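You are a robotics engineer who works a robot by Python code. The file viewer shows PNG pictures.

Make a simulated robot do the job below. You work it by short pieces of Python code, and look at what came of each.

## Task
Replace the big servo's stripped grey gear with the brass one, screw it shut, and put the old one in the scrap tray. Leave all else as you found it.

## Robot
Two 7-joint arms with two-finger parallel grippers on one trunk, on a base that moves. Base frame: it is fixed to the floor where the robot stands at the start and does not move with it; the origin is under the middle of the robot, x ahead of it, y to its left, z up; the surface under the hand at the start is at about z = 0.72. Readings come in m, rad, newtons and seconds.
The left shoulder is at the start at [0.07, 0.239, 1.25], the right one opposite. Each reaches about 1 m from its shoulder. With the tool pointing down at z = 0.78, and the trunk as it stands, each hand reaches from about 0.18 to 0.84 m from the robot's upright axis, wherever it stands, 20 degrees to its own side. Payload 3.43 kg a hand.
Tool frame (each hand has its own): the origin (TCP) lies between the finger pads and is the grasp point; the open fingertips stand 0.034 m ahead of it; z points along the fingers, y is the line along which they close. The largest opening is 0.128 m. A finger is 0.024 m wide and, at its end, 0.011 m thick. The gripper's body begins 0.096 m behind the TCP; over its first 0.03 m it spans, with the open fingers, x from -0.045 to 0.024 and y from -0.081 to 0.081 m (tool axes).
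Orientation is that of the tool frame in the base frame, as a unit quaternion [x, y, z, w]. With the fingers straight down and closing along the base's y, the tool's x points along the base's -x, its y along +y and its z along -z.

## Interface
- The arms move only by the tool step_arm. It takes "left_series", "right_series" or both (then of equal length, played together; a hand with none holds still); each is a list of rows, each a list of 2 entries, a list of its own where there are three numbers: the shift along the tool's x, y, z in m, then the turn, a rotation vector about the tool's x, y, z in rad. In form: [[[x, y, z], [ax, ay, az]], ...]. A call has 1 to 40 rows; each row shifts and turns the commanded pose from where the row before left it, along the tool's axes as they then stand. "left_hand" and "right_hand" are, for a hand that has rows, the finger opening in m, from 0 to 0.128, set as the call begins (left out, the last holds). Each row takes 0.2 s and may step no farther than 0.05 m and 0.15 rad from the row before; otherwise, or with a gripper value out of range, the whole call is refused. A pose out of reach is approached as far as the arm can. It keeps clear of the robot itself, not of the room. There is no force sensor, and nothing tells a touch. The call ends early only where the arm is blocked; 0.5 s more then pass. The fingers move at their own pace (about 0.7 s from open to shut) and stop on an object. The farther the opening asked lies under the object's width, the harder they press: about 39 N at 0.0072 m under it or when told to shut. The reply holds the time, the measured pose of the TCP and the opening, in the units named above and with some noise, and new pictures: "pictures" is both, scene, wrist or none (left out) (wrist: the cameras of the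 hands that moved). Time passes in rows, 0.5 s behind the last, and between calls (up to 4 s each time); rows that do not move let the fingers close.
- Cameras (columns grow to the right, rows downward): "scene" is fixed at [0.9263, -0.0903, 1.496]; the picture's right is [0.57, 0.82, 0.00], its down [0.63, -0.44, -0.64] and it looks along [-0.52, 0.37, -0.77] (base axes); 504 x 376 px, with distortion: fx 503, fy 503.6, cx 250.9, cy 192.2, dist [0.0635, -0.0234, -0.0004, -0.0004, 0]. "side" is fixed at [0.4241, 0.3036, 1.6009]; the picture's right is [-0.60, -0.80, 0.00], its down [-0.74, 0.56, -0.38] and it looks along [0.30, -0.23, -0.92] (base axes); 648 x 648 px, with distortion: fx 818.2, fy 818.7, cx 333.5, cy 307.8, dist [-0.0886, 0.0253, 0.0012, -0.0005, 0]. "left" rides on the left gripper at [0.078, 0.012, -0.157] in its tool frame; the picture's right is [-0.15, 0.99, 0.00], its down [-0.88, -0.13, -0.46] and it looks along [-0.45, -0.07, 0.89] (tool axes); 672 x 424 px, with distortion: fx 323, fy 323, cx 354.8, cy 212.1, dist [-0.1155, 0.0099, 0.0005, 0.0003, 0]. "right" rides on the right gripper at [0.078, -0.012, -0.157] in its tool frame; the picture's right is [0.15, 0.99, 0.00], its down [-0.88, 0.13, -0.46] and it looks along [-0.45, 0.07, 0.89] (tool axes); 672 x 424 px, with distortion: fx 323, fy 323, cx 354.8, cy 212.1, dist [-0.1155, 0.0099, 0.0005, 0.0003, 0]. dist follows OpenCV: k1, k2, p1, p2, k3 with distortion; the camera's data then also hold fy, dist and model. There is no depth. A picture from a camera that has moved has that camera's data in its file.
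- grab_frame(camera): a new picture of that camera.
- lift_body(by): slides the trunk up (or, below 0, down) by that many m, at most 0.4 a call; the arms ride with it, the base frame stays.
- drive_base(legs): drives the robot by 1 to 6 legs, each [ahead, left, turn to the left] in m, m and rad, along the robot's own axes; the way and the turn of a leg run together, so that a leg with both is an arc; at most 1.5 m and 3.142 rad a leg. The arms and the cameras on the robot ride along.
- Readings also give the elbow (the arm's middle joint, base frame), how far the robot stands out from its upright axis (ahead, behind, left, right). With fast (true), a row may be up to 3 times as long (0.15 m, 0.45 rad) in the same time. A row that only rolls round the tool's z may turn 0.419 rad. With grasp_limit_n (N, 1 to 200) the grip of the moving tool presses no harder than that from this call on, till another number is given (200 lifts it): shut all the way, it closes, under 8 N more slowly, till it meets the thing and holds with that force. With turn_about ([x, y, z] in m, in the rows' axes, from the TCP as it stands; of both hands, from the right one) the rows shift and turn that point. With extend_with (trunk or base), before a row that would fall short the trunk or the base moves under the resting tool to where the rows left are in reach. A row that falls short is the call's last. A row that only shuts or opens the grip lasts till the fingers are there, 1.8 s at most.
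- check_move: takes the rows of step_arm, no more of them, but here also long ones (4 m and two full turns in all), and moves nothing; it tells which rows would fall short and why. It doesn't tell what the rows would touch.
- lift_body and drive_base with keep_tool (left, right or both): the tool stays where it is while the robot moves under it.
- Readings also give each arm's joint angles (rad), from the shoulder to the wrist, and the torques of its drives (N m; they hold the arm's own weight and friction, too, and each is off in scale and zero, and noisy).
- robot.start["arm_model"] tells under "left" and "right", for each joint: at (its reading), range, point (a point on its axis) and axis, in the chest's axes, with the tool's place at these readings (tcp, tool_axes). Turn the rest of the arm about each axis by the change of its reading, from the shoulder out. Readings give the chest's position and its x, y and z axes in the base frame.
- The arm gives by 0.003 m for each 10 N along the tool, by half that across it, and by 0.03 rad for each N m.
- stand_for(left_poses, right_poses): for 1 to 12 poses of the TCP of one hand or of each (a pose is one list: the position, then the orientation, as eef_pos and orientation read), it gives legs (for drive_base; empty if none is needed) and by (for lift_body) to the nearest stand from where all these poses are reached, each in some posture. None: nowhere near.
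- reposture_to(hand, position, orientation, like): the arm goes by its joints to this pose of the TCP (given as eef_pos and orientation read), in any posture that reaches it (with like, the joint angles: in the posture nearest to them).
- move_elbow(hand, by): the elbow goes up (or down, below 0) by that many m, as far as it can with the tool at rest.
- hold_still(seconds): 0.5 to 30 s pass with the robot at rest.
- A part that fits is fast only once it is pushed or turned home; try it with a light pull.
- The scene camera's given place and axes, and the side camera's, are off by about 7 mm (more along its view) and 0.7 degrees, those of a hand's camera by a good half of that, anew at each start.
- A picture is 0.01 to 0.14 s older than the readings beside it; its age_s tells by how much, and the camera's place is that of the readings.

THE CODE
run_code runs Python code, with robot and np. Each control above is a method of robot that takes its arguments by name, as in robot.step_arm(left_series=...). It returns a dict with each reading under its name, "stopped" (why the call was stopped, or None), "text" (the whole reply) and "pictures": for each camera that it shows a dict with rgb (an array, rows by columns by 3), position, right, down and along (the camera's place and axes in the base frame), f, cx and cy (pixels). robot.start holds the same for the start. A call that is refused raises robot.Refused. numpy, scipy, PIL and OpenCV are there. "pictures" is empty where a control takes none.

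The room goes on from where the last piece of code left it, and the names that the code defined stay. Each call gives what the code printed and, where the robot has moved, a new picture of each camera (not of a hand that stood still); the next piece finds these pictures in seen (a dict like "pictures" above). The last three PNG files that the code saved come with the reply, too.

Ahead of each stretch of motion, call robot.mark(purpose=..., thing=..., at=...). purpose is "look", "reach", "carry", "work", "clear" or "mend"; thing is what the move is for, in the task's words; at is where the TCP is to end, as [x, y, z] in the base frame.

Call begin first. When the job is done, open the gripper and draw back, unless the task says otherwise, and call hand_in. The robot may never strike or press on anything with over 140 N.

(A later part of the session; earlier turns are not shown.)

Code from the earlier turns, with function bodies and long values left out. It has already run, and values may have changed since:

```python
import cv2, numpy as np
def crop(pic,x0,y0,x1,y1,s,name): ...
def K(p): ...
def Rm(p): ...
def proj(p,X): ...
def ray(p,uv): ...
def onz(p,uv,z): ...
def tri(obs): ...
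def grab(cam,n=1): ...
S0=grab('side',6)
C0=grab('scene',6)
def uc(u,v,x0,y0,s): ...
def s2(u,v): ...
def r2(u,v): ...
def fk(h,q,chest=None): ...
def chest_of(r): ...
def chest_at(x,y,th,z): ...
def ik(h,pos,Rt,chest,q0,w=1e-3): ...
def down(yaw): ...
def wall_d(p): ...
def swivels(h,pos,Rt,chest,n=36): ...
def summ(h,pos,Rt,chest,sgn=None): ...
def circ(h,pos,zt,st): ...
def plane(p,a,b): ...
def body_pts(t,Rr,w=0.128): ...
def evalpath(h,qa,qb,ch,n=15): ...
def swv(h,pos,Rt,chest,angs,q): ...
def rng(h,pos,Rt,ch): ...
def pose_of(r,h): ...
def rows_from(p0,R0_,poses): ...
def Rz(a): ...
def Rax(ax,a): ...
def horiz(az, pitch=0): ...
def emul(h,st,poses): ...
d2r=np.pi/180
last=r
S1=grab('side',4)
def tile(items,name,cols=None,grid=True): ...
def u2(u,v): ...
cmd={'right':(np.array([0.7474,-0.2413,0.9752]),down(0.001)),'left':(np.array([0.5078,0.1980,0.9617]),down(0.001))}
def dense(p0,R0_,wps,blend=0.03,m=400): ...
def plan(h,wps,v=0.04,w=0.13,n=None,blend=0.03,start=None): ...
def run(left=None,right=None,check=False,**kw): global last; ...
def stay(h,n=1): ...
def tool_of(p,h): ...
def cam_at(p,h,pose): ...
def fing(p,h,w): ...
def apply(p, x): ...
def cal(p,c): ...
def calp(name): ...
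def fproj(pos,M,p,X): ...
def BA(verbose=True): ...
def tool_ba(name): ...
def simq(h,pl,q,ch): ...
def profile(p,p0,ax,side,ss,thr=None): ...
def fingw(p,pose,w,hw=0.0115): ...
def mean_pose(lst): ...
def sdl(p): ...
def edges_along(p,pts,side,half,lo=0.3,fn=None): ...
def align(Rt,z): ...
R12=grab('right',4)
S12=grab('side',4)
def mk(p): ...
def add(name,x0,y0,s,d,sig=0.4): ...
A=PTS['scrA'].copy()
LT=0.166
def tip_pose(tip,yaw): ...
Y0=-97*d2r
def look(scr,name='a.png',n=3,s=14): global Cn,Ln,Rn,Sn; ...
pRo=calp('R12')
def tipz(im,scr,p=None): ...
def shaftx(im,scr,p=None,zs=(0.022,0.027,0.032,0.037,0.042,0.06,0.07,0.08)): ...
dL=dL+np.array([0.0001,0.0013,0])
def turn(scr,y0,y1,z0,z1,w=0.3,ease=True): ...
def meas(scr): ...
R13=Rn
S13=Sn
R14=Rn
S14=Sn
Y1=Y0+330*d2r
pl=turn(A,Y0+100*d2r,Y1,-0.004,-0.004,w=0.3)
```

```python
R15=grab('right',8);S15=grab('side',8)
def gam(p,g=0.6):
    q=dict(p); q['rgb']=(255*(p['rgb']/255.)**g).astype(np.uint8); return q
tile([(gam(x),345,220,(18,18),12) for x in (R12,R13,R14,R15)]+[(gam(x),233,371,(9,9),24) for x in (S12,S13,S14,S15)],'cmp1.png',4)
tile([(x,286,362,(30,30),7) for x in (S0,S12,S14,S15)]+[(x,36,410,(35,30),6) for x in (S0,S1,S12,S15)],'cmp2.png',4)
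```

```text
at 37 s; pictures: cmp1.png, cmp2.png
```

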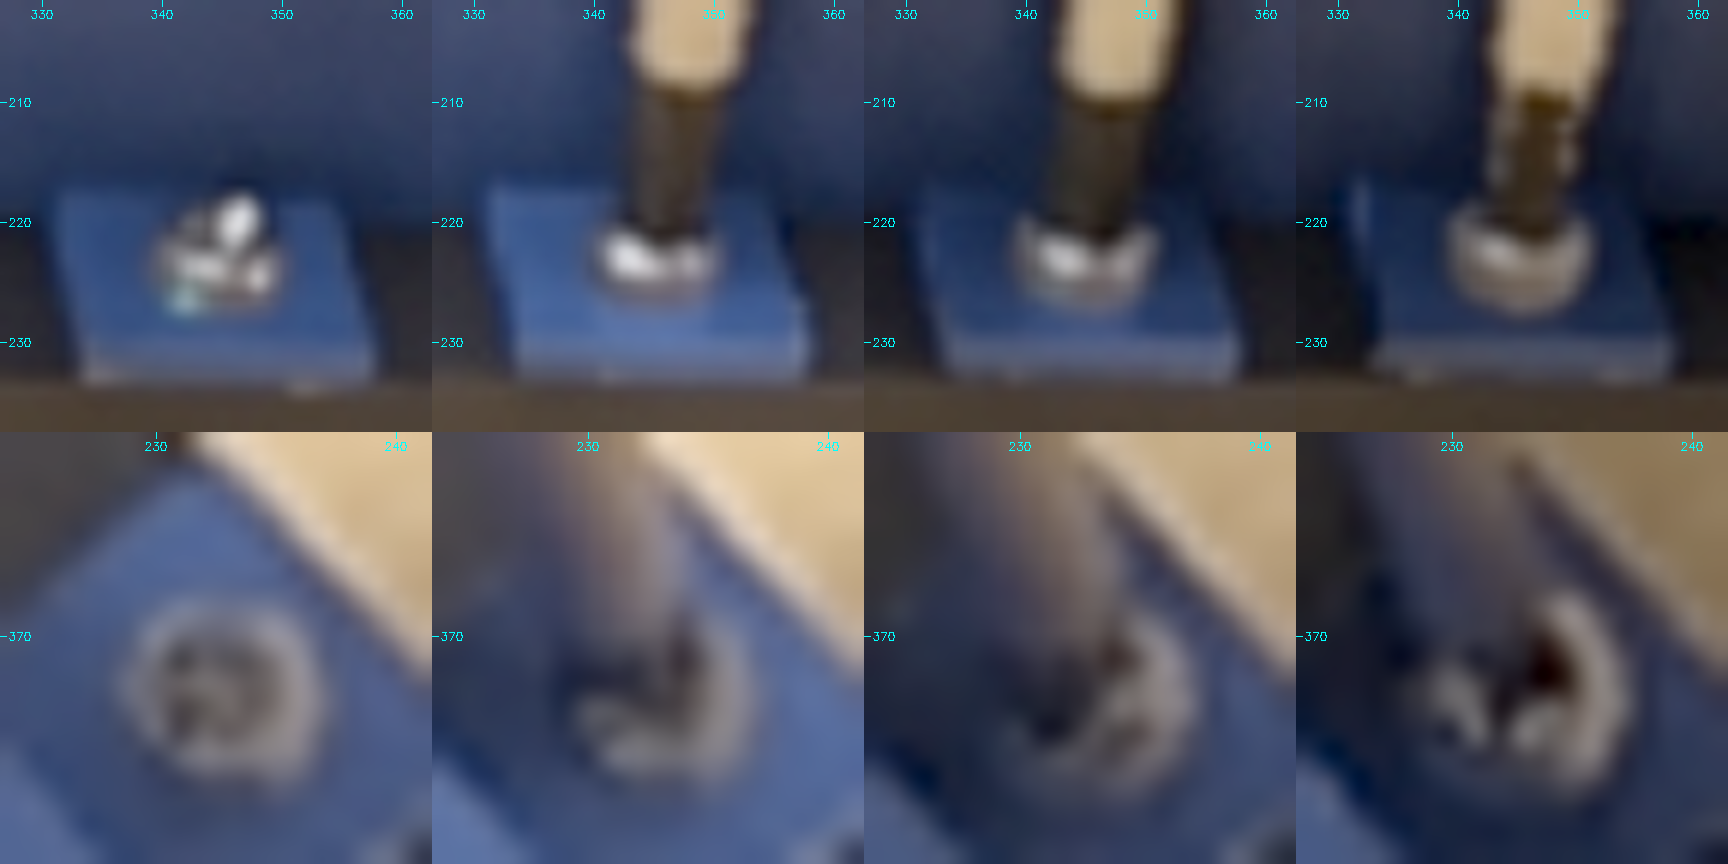

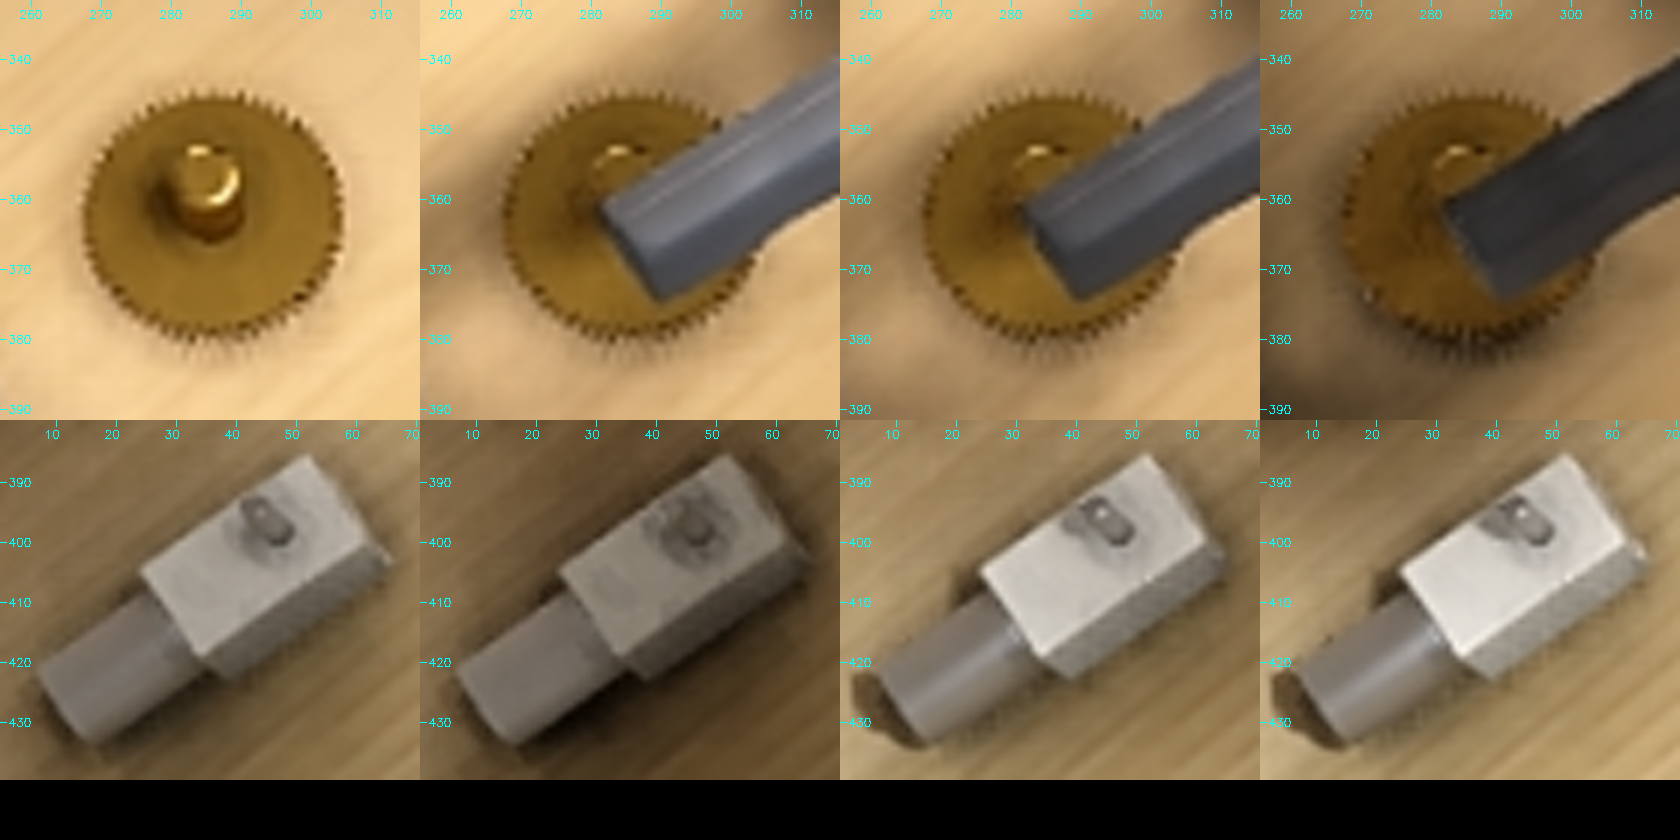

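```python
YB=Y1-274*d2r
def lift(scr,y,z0,z1): return [tip_pose(scr+[0,0,z0+(z1-z0)*s]-dL,y) for s in (0.6,1.0,1.0)]
def lower(scr,y,z0,z1): return [tip_pose(scr+[0,0,z0+(z1-z0)*s]-dL,y) for s in (0.0,0.45,0.8,1.0)]
run(left=lift(A,Y1,-0.004,0.006)+turn(A,Y1,YB,0.006,0.006,w=0.41))
look(A); meas(A)
HA=[R12,Rn]
tile([(gam(x),345,220,(18,18),12) for x in HA],'heads.png',4)
```

```text
t=40.9 left n=16 cmd [0.6977 0.2263 0.9486] err mm [-1.5  0.5 -0. ] mrad [5. 2. 1.] w 0.0292 q [ 2.05 -0.22  2.46  1.85 -1.97 -0.75 -1.95] tq [25.53, -0.55, -6.05, -4.11, 0.11, -0.08, -0.11] elbow [0.5837, 0.0082, 1.4227] trunk 1.2505
tipz 0.7837 R -0.6950000000000001 C -0.235
at 41 s; pictures: scene, left, side, a.png, heads.png
```

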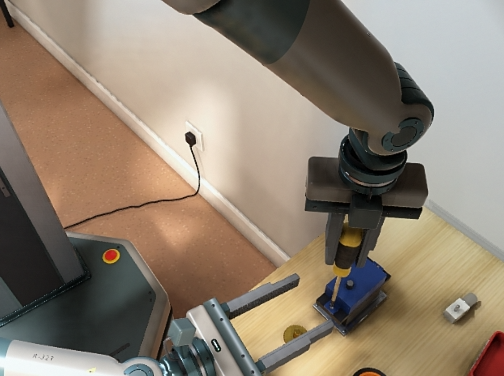

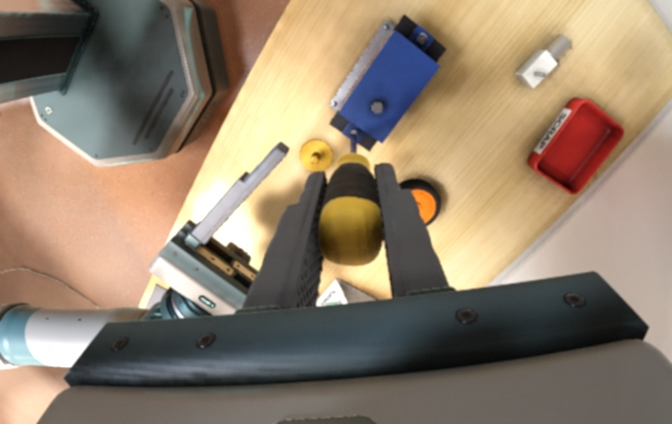

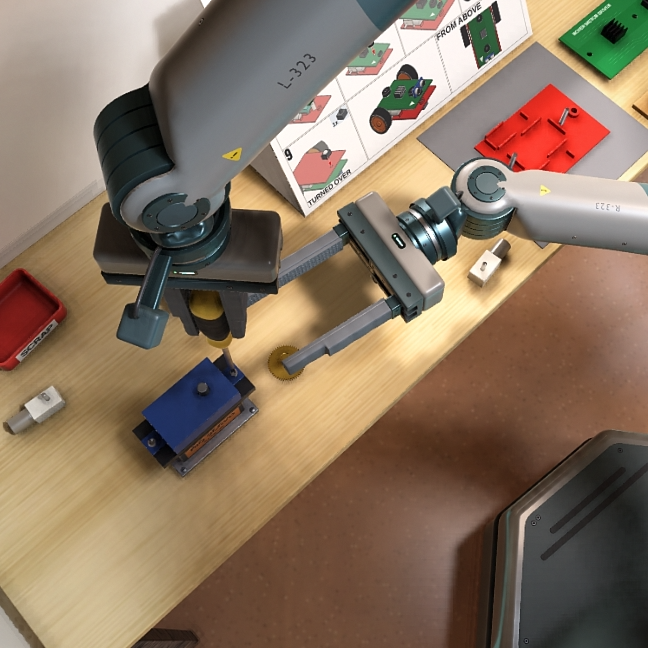

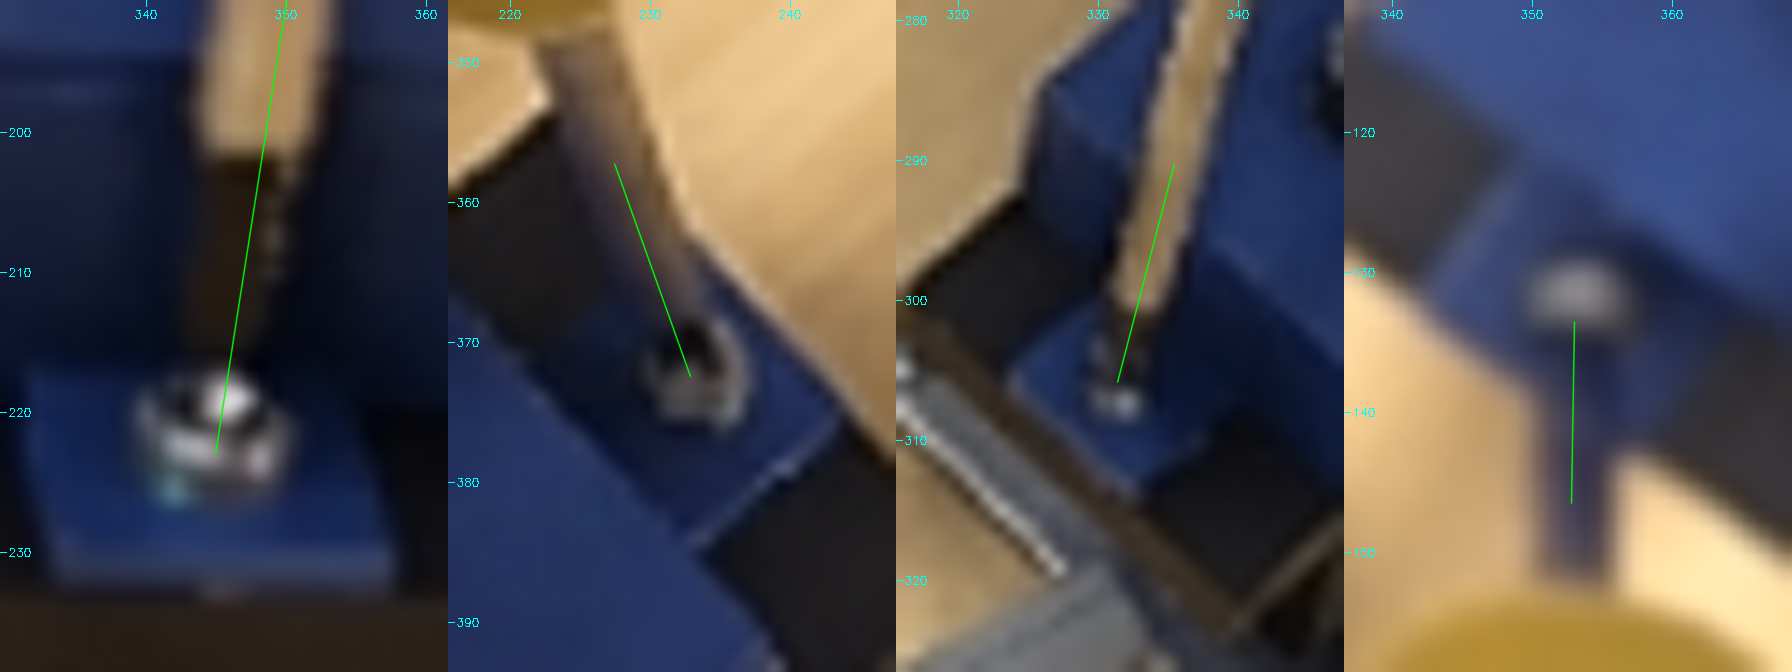

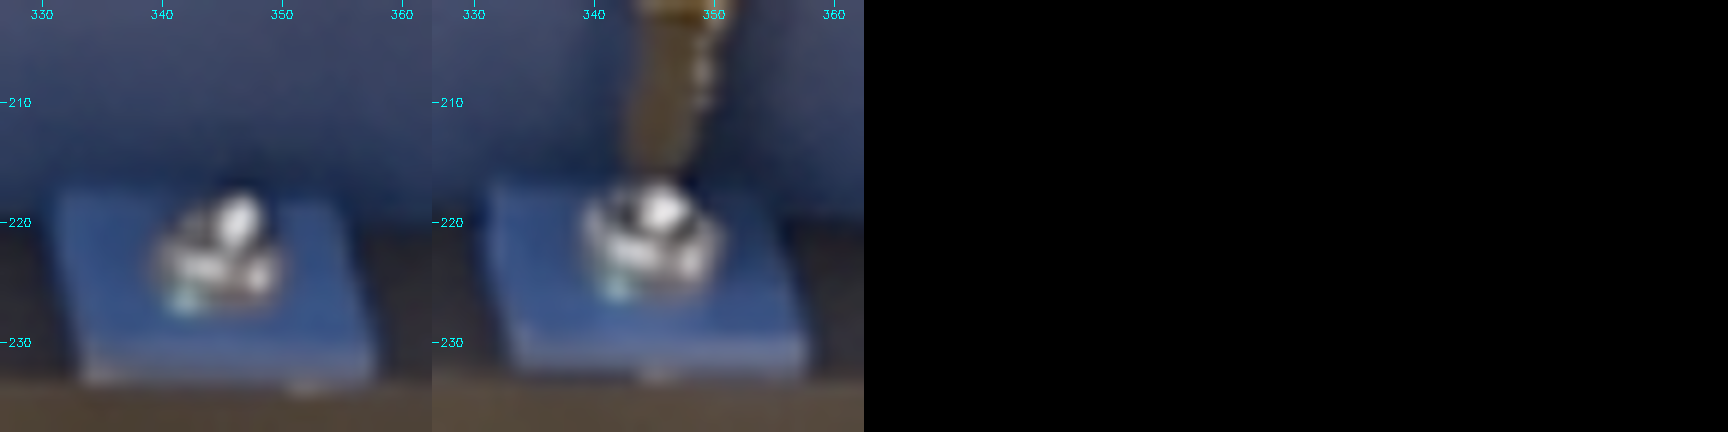

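```python
def headrise(im,ref=R12):
    """rise of the near screw head (mm) against the first picture, with the flange as reference"""
    def sh(box):
        x0,y0,x1,y1=box; f=lambda p,m:cv2.resize(np.sqrt(p['rgb'][y0-m:y1+m,x0-m//3:x1+m//3].astype(np.float32).mean(2)),None,fx=8,fy=8,interpolation=cv2.INTER_CUBIC)
        res=cv2.matchTemplate(f(im,9),f(ref,0),cv2.TM_CCOEFF_NORMED); _,mx,_,l=cv2.minMaxLoc(res); return l[0]/8-3,l[1]/8-9,round(mx,2)
    h=sh((338,221,352,228)); b=sh((296,240,380,274)); return round((b[1]-h[1])*0.92,2),h,b
print(headrise(Rn))
dL=dL+np.array([-0.0004,0,0])
def cycle(scr,zs,ya,yb,yback,rise=0.0006,zup=0.009):
    z0=cmd['left'][0][2]-LT+dL[2]-scr[2]
    run(left=lower(scr,ya,z0,zs)+turn(scr,ya,yb,zs,zs,w=0.32))
    look(scr,'seat.png',n=2); 
    if scr[1]<0.3: meas(scr)
    if yback is not None:
        run(left=lift(scr,yb,zs,zs+rise+zup)+turn(scr,yb,yback,zs+rise+zup,zs+rise+zup,w=0.41))
        look(scr)
cycle(A,-0.003,YB,Y1,YB); meas(A); print(headrise(Rn)); HA.append(Rn)
tile([(gam(x),345,220,(18,18),12) for x in HA],'heads.png',4)
```

```text
(0.69, (-0.25, -1.375, 0.93), (-0.125, -0.625, 0.99))
t=45.5 left n=20 cmd [0.6981 0.2263 0.9396] err mm [-2.4 -1.1  2.9] mrad [ 6.  5. -0.] w 0.0292 q [ 1.8  -0.41  2.09  1.84 -1.68 -1.1   2.72] tq [23.19, -0.84, -6.36, -2.56, 0.26, -0.44, 0.05] elbow [0.5958, -0.0662, 1.3274] trunk 1.2492
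tipz 0.7774 R 0.32999999999999996 C 0.13
t=49.2 left n=16 cmd [0.6981 0.2263 0.9492] err mm [-1.4 -1.4  1.1] mrad [-2.  7.  1.] w 0.0292 q [ 2.05 -0.22  2.46  1.84 -1.97 -0.76 -1.94] tq [25.49, -0.59, -5.85, -4.01, 0.28, -0.03, -0.01] elbow [0.5846, 0.0083, 1.4244] trunk 1.2503
tipz 0.7837 R -0.24 C -1.47
(1.27, (-0.25, -2.125, 0.89), (-0.25, -0.75, 0.99))
at 49 s; pictures: scene, side, seat.png, a.png, heads.png
```

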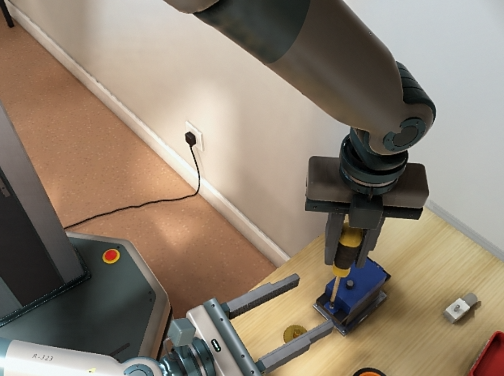

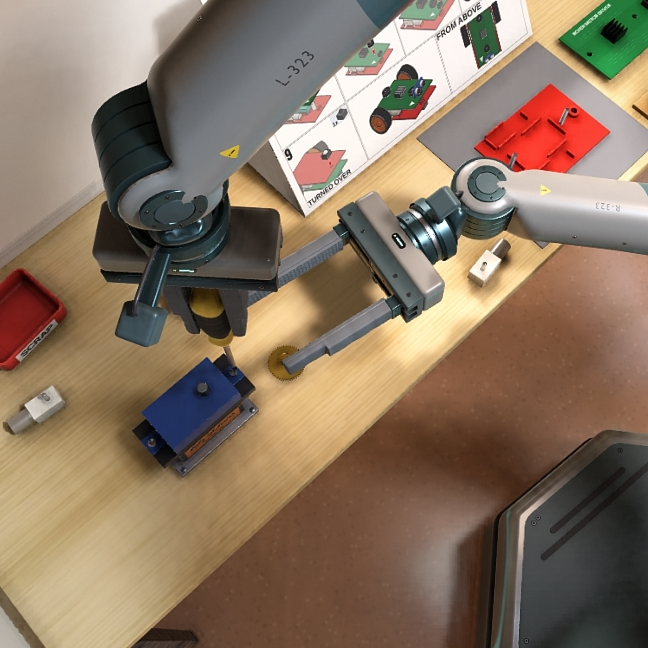

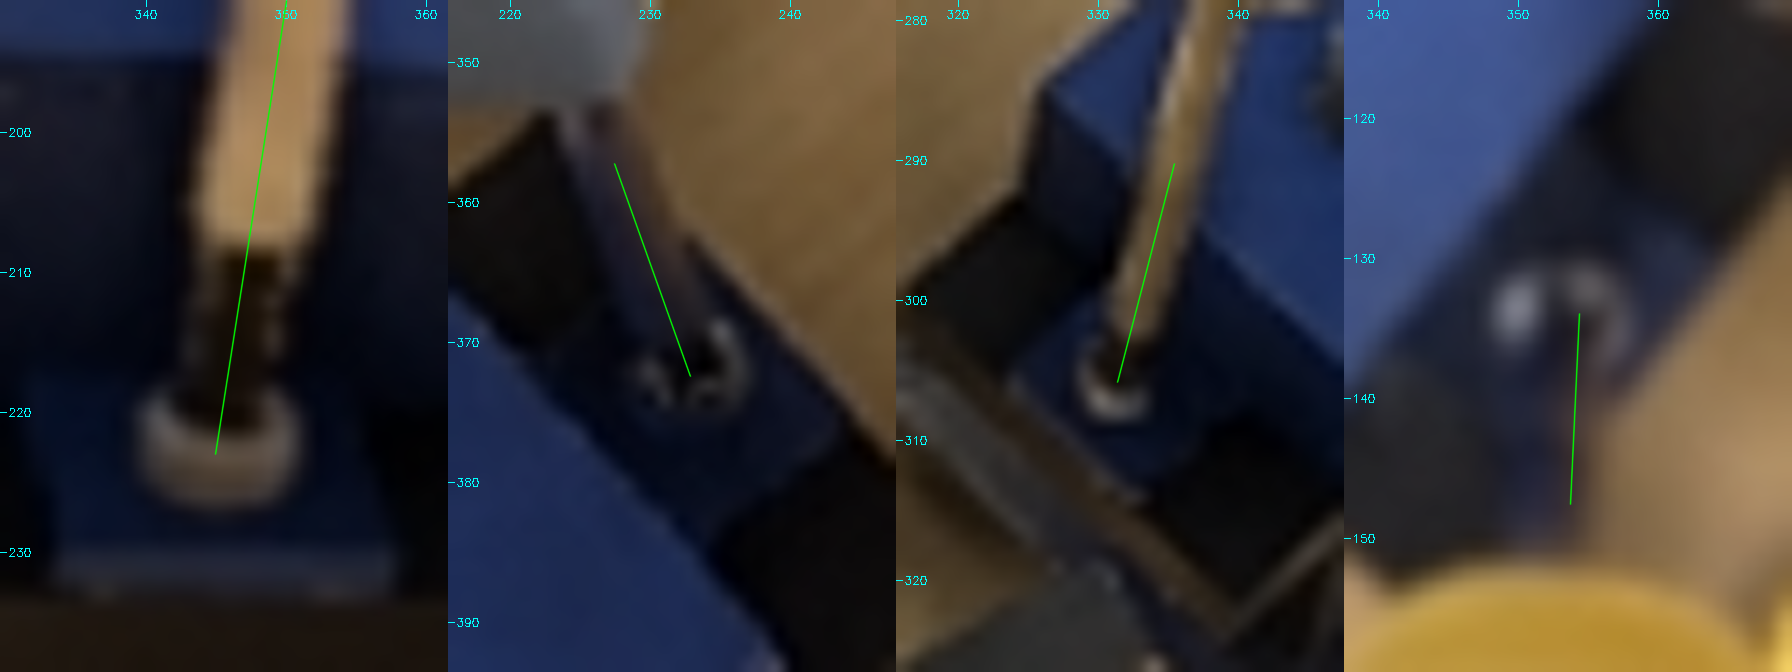

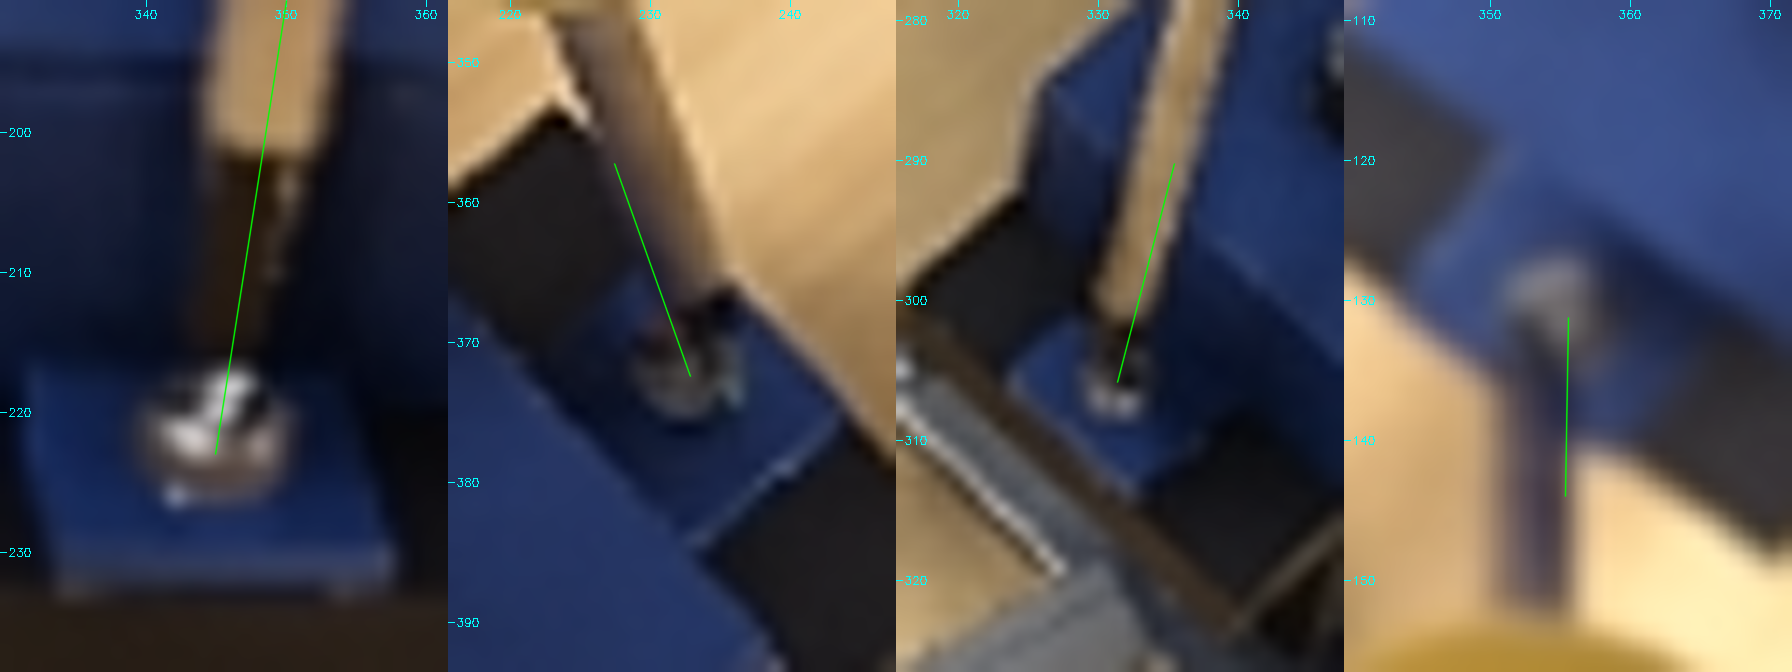

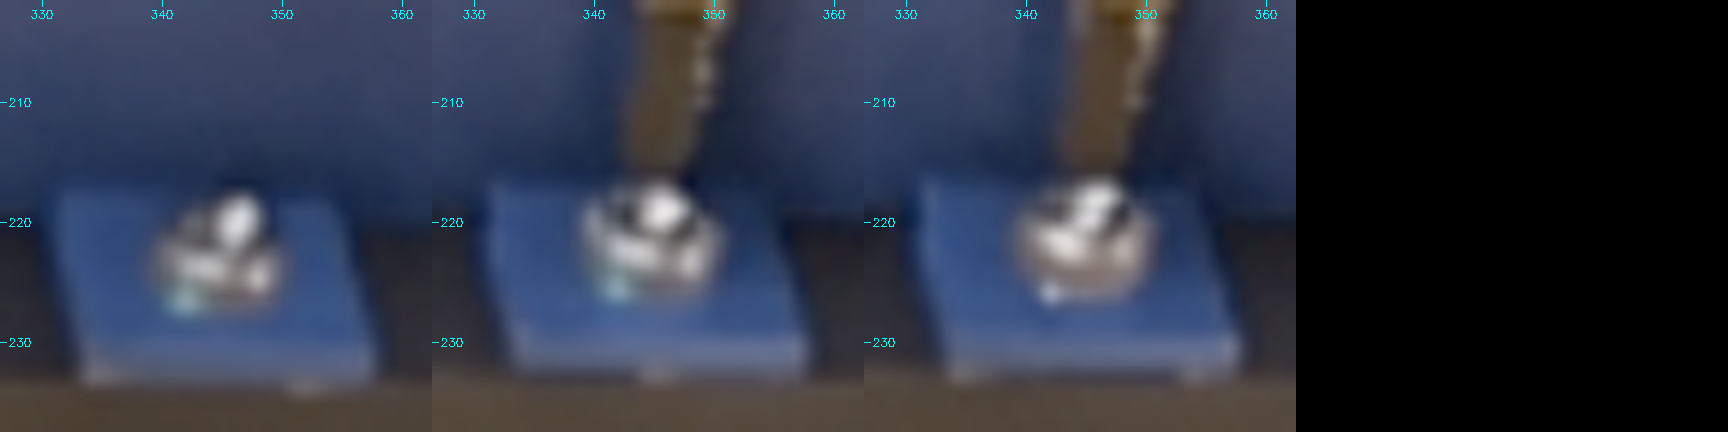

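```python
pCo=cal(C0,'scene'); pSo=cal(S0,'side')
def line_off(im,p,scr,zs,wlo=4.9,whi=7.0):
    sd=np.cross(scr-p['position'],[0,0,1]); sd/=np.linalg.norm(sd); q=dict(p); q['rgb']=im['rgb']
    I_=cv2.GaussianBlur(q['rgb'].astype(np.float32),(0,0),0.4); tt=np.linspace(-0.008,0.008,321); G=[]
    for z in zs:
        uv=proj(q,scr+[0,0,z]+np.outer(tt,sd)).astype(np.float32)
        v=cv2.remap(I_,uv[:,0][None],uv[:,1][None],cv2.INTER_CUBIC)[0]; v=cv2.GaussianBlur(np.sqrt(np.clip(v,0,None))[None],(0,0),4)[0]
        G.append(np.linalg.norm(np.gradient(v,axis=0),axis=1))
    g=np.mean(G,0); best=None
    for wd in range(108,132,2):
        sc=np.sqrt(g[:-wd]*g[wd:]); i=int(np.argmax(sc))
        if best is None or sc[i]>best[0]: best=(sc[i],(tt[i]+tt[i+wd])/2,wd*0.05)
    return best[1],sd,best[2]
def tipxy(scr,verbose=True):
    zs=np.arange(0.024,0.046,0.002) if scr[1]<0.3 else np.arange(0.034,0.056,0.002)
    m=[line_off(Rn,pRo,scr,zs),line_off(Cn,pCo,scr,zs),line_off(Sn,pSo,scr,np.arange(0.022,0.044,0.002))]
    if verbose: print('  offsets mm',[(round(a*1000,2),np.round(s[:2],2).tolist(),round(w,1)) for a,s,w in m])
    M=np.array([s[:2] for a,s,w in m[:2]]); xy=np.linalg.solve(M,[a for a,s,w in m[:2]])
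    if verbose: print('  xy',np.round(xy*1000,2),'side would be',round(m[2][1][:2]@xy*1000,2))
    return np.r_[xy,0]
tipxy(A); look(A); e=tipxy(A); print(tool_of(Ln,'left')[0],cmd['left'][0])
```

```text
offsets mm [(np.float64(-0.2), [0.99, -0.13], 6.5), (np.float64(-1.45), [0.81, 0.59], 6.3), (np.float64(2.2), [-0.28, -0.96], 5.7)]
  xy [-0.45 -1.85] side would be 1.91
  offsets mm [(np.float64(-0.2), [0.99, -0.13], 6.5), (np.float64(-1.45), [0.81, 0.59], 6.3), (np.float64(2.2), [-0.28, -0.96], 5.7)]
  xy [-0.45 -1.85] side would be 1.91
[0.6962 0.2248 0.95  ] [0.6981 0.2263 0.9492]
at 49 s; pictures: a.png
```

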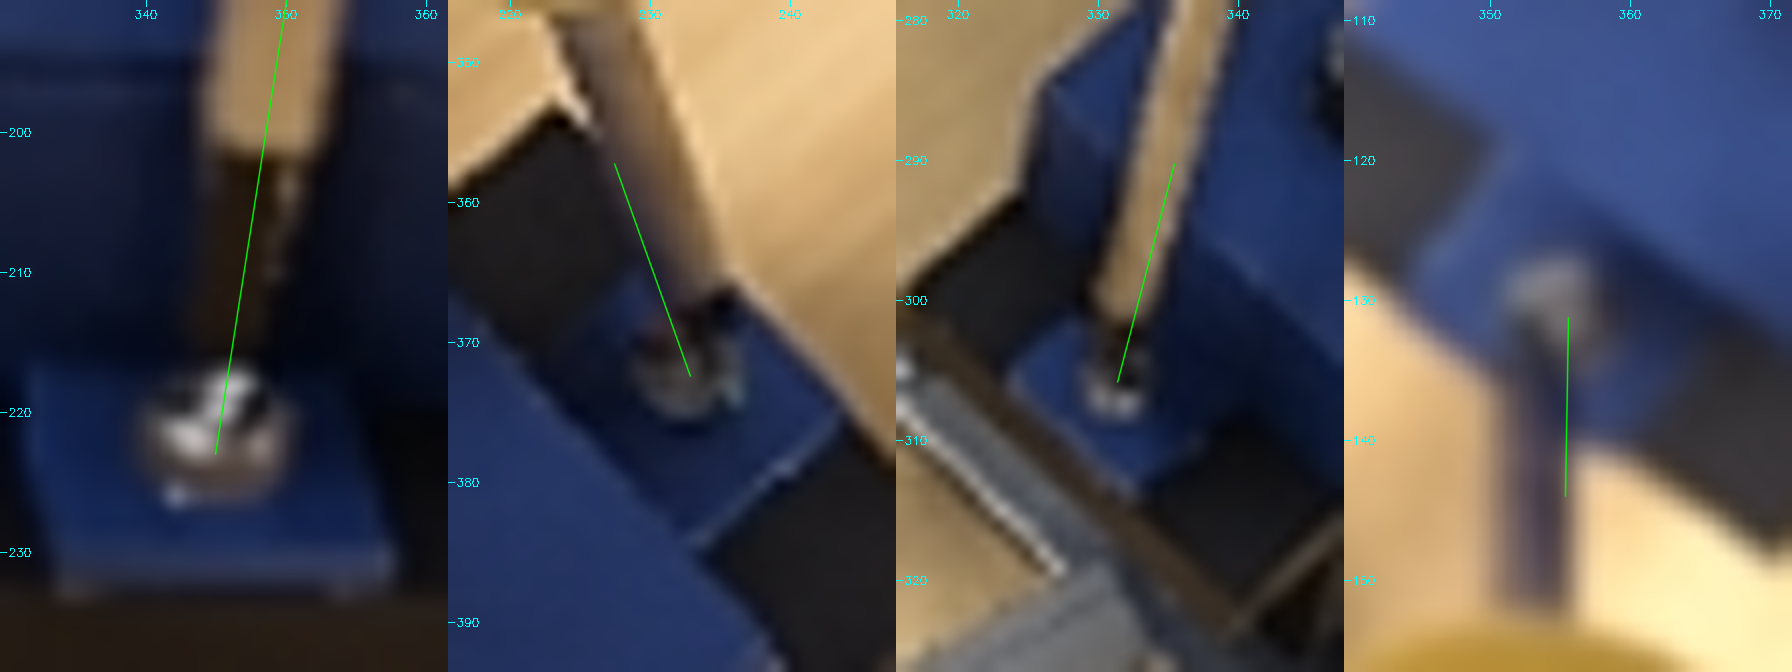

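```python
def shifted(pl,e,fade=False):
    n=len(pl); return [(p-e*((1-(i+1)/n) if fade else 1),Rr) for i,(p,Rr) in enumerate(pl)]
def enter(scr,y,zs,e):
    z0=cmd['left'][0][2]-LT+dL[2]-scr[2]
    run(left=shifted(lower(scr,y,z0,zs),e)); look(scr,'seat.png',n=2); e2=tipxy(scr)
    if scr[1]<0.3: print('  seated tipz',round(tipz(Rn,scr),4))
    return e2
def stroke(scr,ya,yb,yback,zs,e,rise=0.0006,zup=0.009,w=0.32):
    pl=shifted(turn(scr,ya,yb,zs,zs+rise,w=w),e,True)
    if yback is not None: pl+=lift(scr,yb,zs+rise,zs+rise+zup)+turn(scr,yb,yback,zs+rise+zup,zs+rise+zup,w=0.41)
    run(left=pl); look(scr); return tipxy(scr)
e2=enter(A,YB,-0.0027,e)
if np.linalg.norm(e2)<0.001:
    e=stroke(A,YB,Y1,YB,-0.0027,e); print(headrise(Rn)); HA.append(Rn)
tile([(gam(x),345,220,(18,18),12) for x in HA],'heads.png',4)
```

```text
t=50.5 left n=4 cmd [0.6986 0.2281 0.9399] err mm [-2.3  0.9  2.4] mrad [-2.  5.  2.] w 0.0292 q [ 2.04 -0.21  2.47  1.83 -1.96 -0.75 -1.96] tq [23.52, -0.19, -4.87, -3.56, 0.26, 0.27, 0.02] elbow [0.5871, 0.0129, 1.4191] trunk 1.2504
  offsets mm [(np.float64(0.35), [0.99, -0.13], 6.5), (np.float64(0.35), [0.81, 0.59], 6.5), (np.float64(-0.45), [-0.28, -0.96], 5.9)]
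  xy [0.37 0.09] side would be -0.19
  seated tipz 0.7775
t=57.3 left n=32 cmd [0.6981 0.2263 0.9495] err mm [-1.   1.5 -1.2] mrad [-0.  4.  2.] w 0.0291 q [ 2.06 -0.21  2.48  1.84 -1.98 -0.75 -1.94] tq [25.51, -1.04, -5.1, -3.79, 0.31, -0.1, -0.04] elbow [0.5823, 0.0107, 1.4277] trunk 1.2492
  offsets mm [(np.float64(-0.05), [0.99, -0.13], 6.5), (np.float64(0.1), [0.81, 0.59], 6.5), (np.float64(0.35), [-0.28, -0.96], 5.7)]
  xy [-0.02  0.2 ] side would be -0.19
(1.73, (-0.125, -2.5, 0.91), (-0.125, -0.625, 0.99))
at 57 s; pictures: scene, side, seat.png, a.png, heads.png
```

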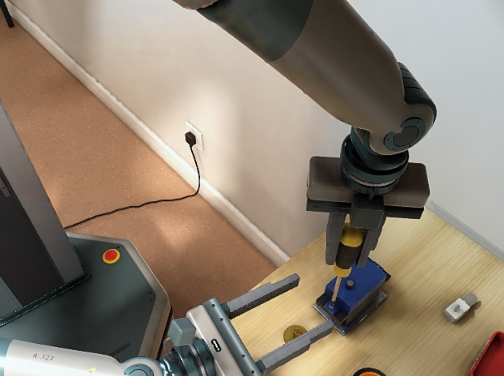

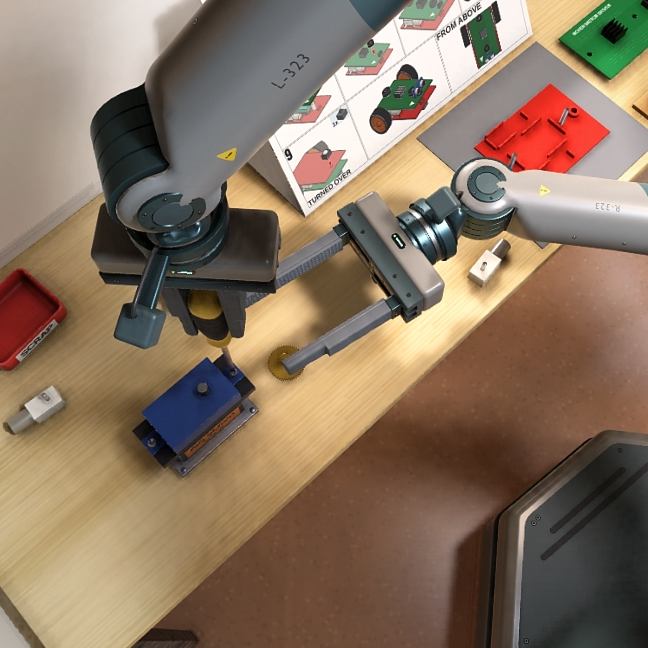

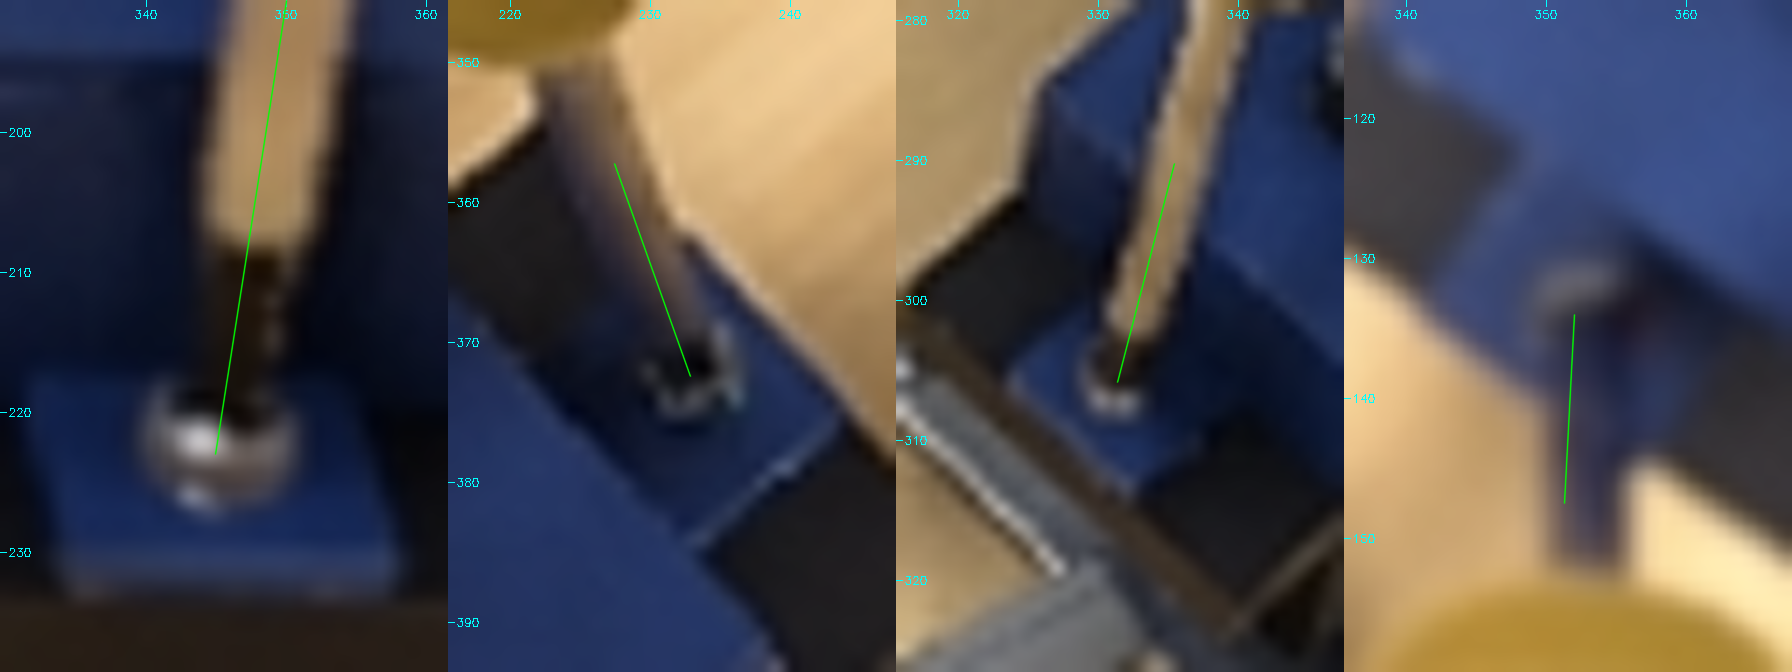

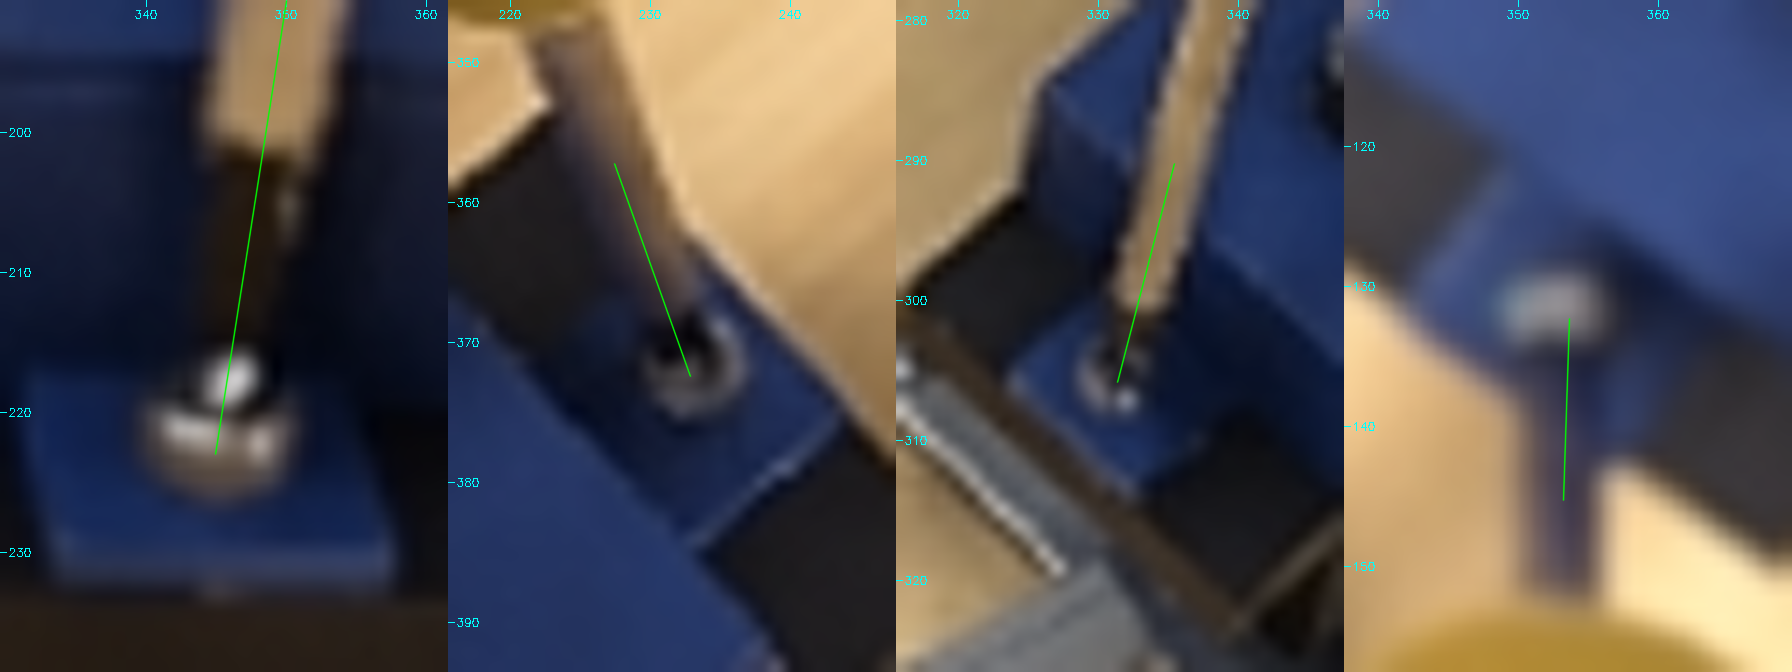

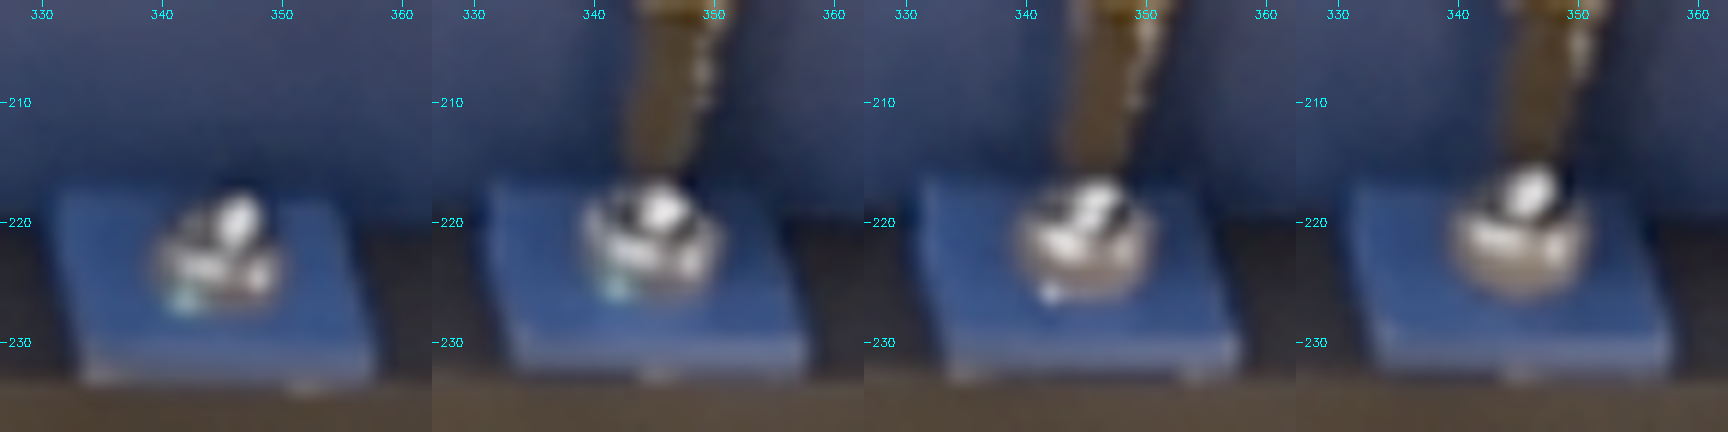

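```python
riseA=[0,0.69,1.27,1.73]
def unscrewA(k):
    global e
    for i in range(k):
        zs=-0.004+riseA[-1]/1000
        e2=enter(A,YB,zs,e)
        if np.linalg.norm(e2)>0.001: print('not seated'); break
        e=stroke(A,YB,Y1,YB,zs,e); hr=headrise(Rn); print(hr); HA.append(Rn); riseA.append(hr[0])
        if not(0.3<riseA[-1]-riseA[-2]<0.8): break
    tile([(gam(x),345,220,(18,18),12) for x in HA],'heads.png',4); print(riseA)
unscrewA(2)
```

```text
t=58.6 left n=4 cmd [0.6981 0.2261 0.9404] err mm [-1.5  1.7  2.1] mrad [4. 5. 4.] w 0.0291 q [ 2.04 -0.21  2.47  1.84 -1.96 -0.75 -1.95] tq [22.97, -0.73, -4.58, -3.28, 0.28, -0.3, 0.0] elbow [0.5841, 0.0129, 1.4191] trunk 1.2494
  offsets mm [(np.float64(0.25), [0.99, -0.13], 6.5), (np.float64(0.15), [0.81, 0.59], 6.5), (np.float64(0.4), [-0.28, -0.96], 5.6)]
  xy [ 0.24 -0.08] side would be 0.01
  seated tipz 0.7779
t=65.5 left n=32 cmd [0.6981 0.2263 0.95  ] err mm [-0.6 -1.  -0.6] mrad [-4.  6.  2.] w 0.0291 q [ 2.06 -0.21  2.48  1.84 -1.98 -0.75 -1.94] tq [26.55, -1.16, -6.33, -3.4, 0.16, 0.01, -0.03] elbow [0.5858, 0.0125, 1.4269] trunk 1.2503
  offsets mm [(np.float64(0.2), [0.99, -0.13], 6.5), (np.float64(-0.6), [0.81, 0.59], 6.5), (np.float64(1.8), [-0.28, -0.96], 5.4)]
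  xy [ 0.06 -1.1 ] side would be 1.04
(2.19, (-0.125, -3.125, 0.87), (-0.25, -0.75, 0.99))
t=66.4 left n=4 cmd [0.6981 0.2274 0.9408] err mm [-0.1  0.4  3.1] mrad [0. 6. 2.] w 0.0291 q [ 2.04 -0.2   2.48  1.83 -1.98 -0.74 -1.94] tq [22.81, 0.45, -4.38, -3.33, 0.28, -0.05, -0.05] elbow [0.5851, 0.0124, 1.4194] trunk 1.2517
  offsets mm [(np.float64(0.4), [0.99, -0.13], 6.5), (np.float64(0.2), [0.81, 0.59], 6.5), (np.float64(0.2), [-0.28, -0.96], 5.4)]
  xy [ 0.38 -0.18] side would be 0.07
  seated tipz 0.7786
t=73.3 left n=32 cmd [0.6981 0.2263 0.9504] err mm [-0.2 -0.5 -1.6] mrad [-2.  5.  1.] w 0.0291 q [ 2.06 -0.2   2.48  1.84 -1.99 -0.74 -1.93] tq [26.58, -0.7, -5.8, -3.6, 0.27, 0.04, 0.02] elbow [0.5833, 0.0129, 1.4262] trunk 1.2513
  offsets mm [(np.float64(0.5), [0.99, -0.13], 6.5), (np.float64(-0.5), [0.81, 0.59], 6.5), (np.float64(1.4), [-0.28, -0.96], 5.7)]
  xy [ 0.33 -1.31] side would be 1.17
(2.65, (-0.125, -3.625, 0.8), (-0.125, -0.75, 0.99))
[0, 0.69, 1.27, 1.73, 2.19, 2.65]
at 73 s; pictures: scene, side, seat.png, a.png, heads.png
```

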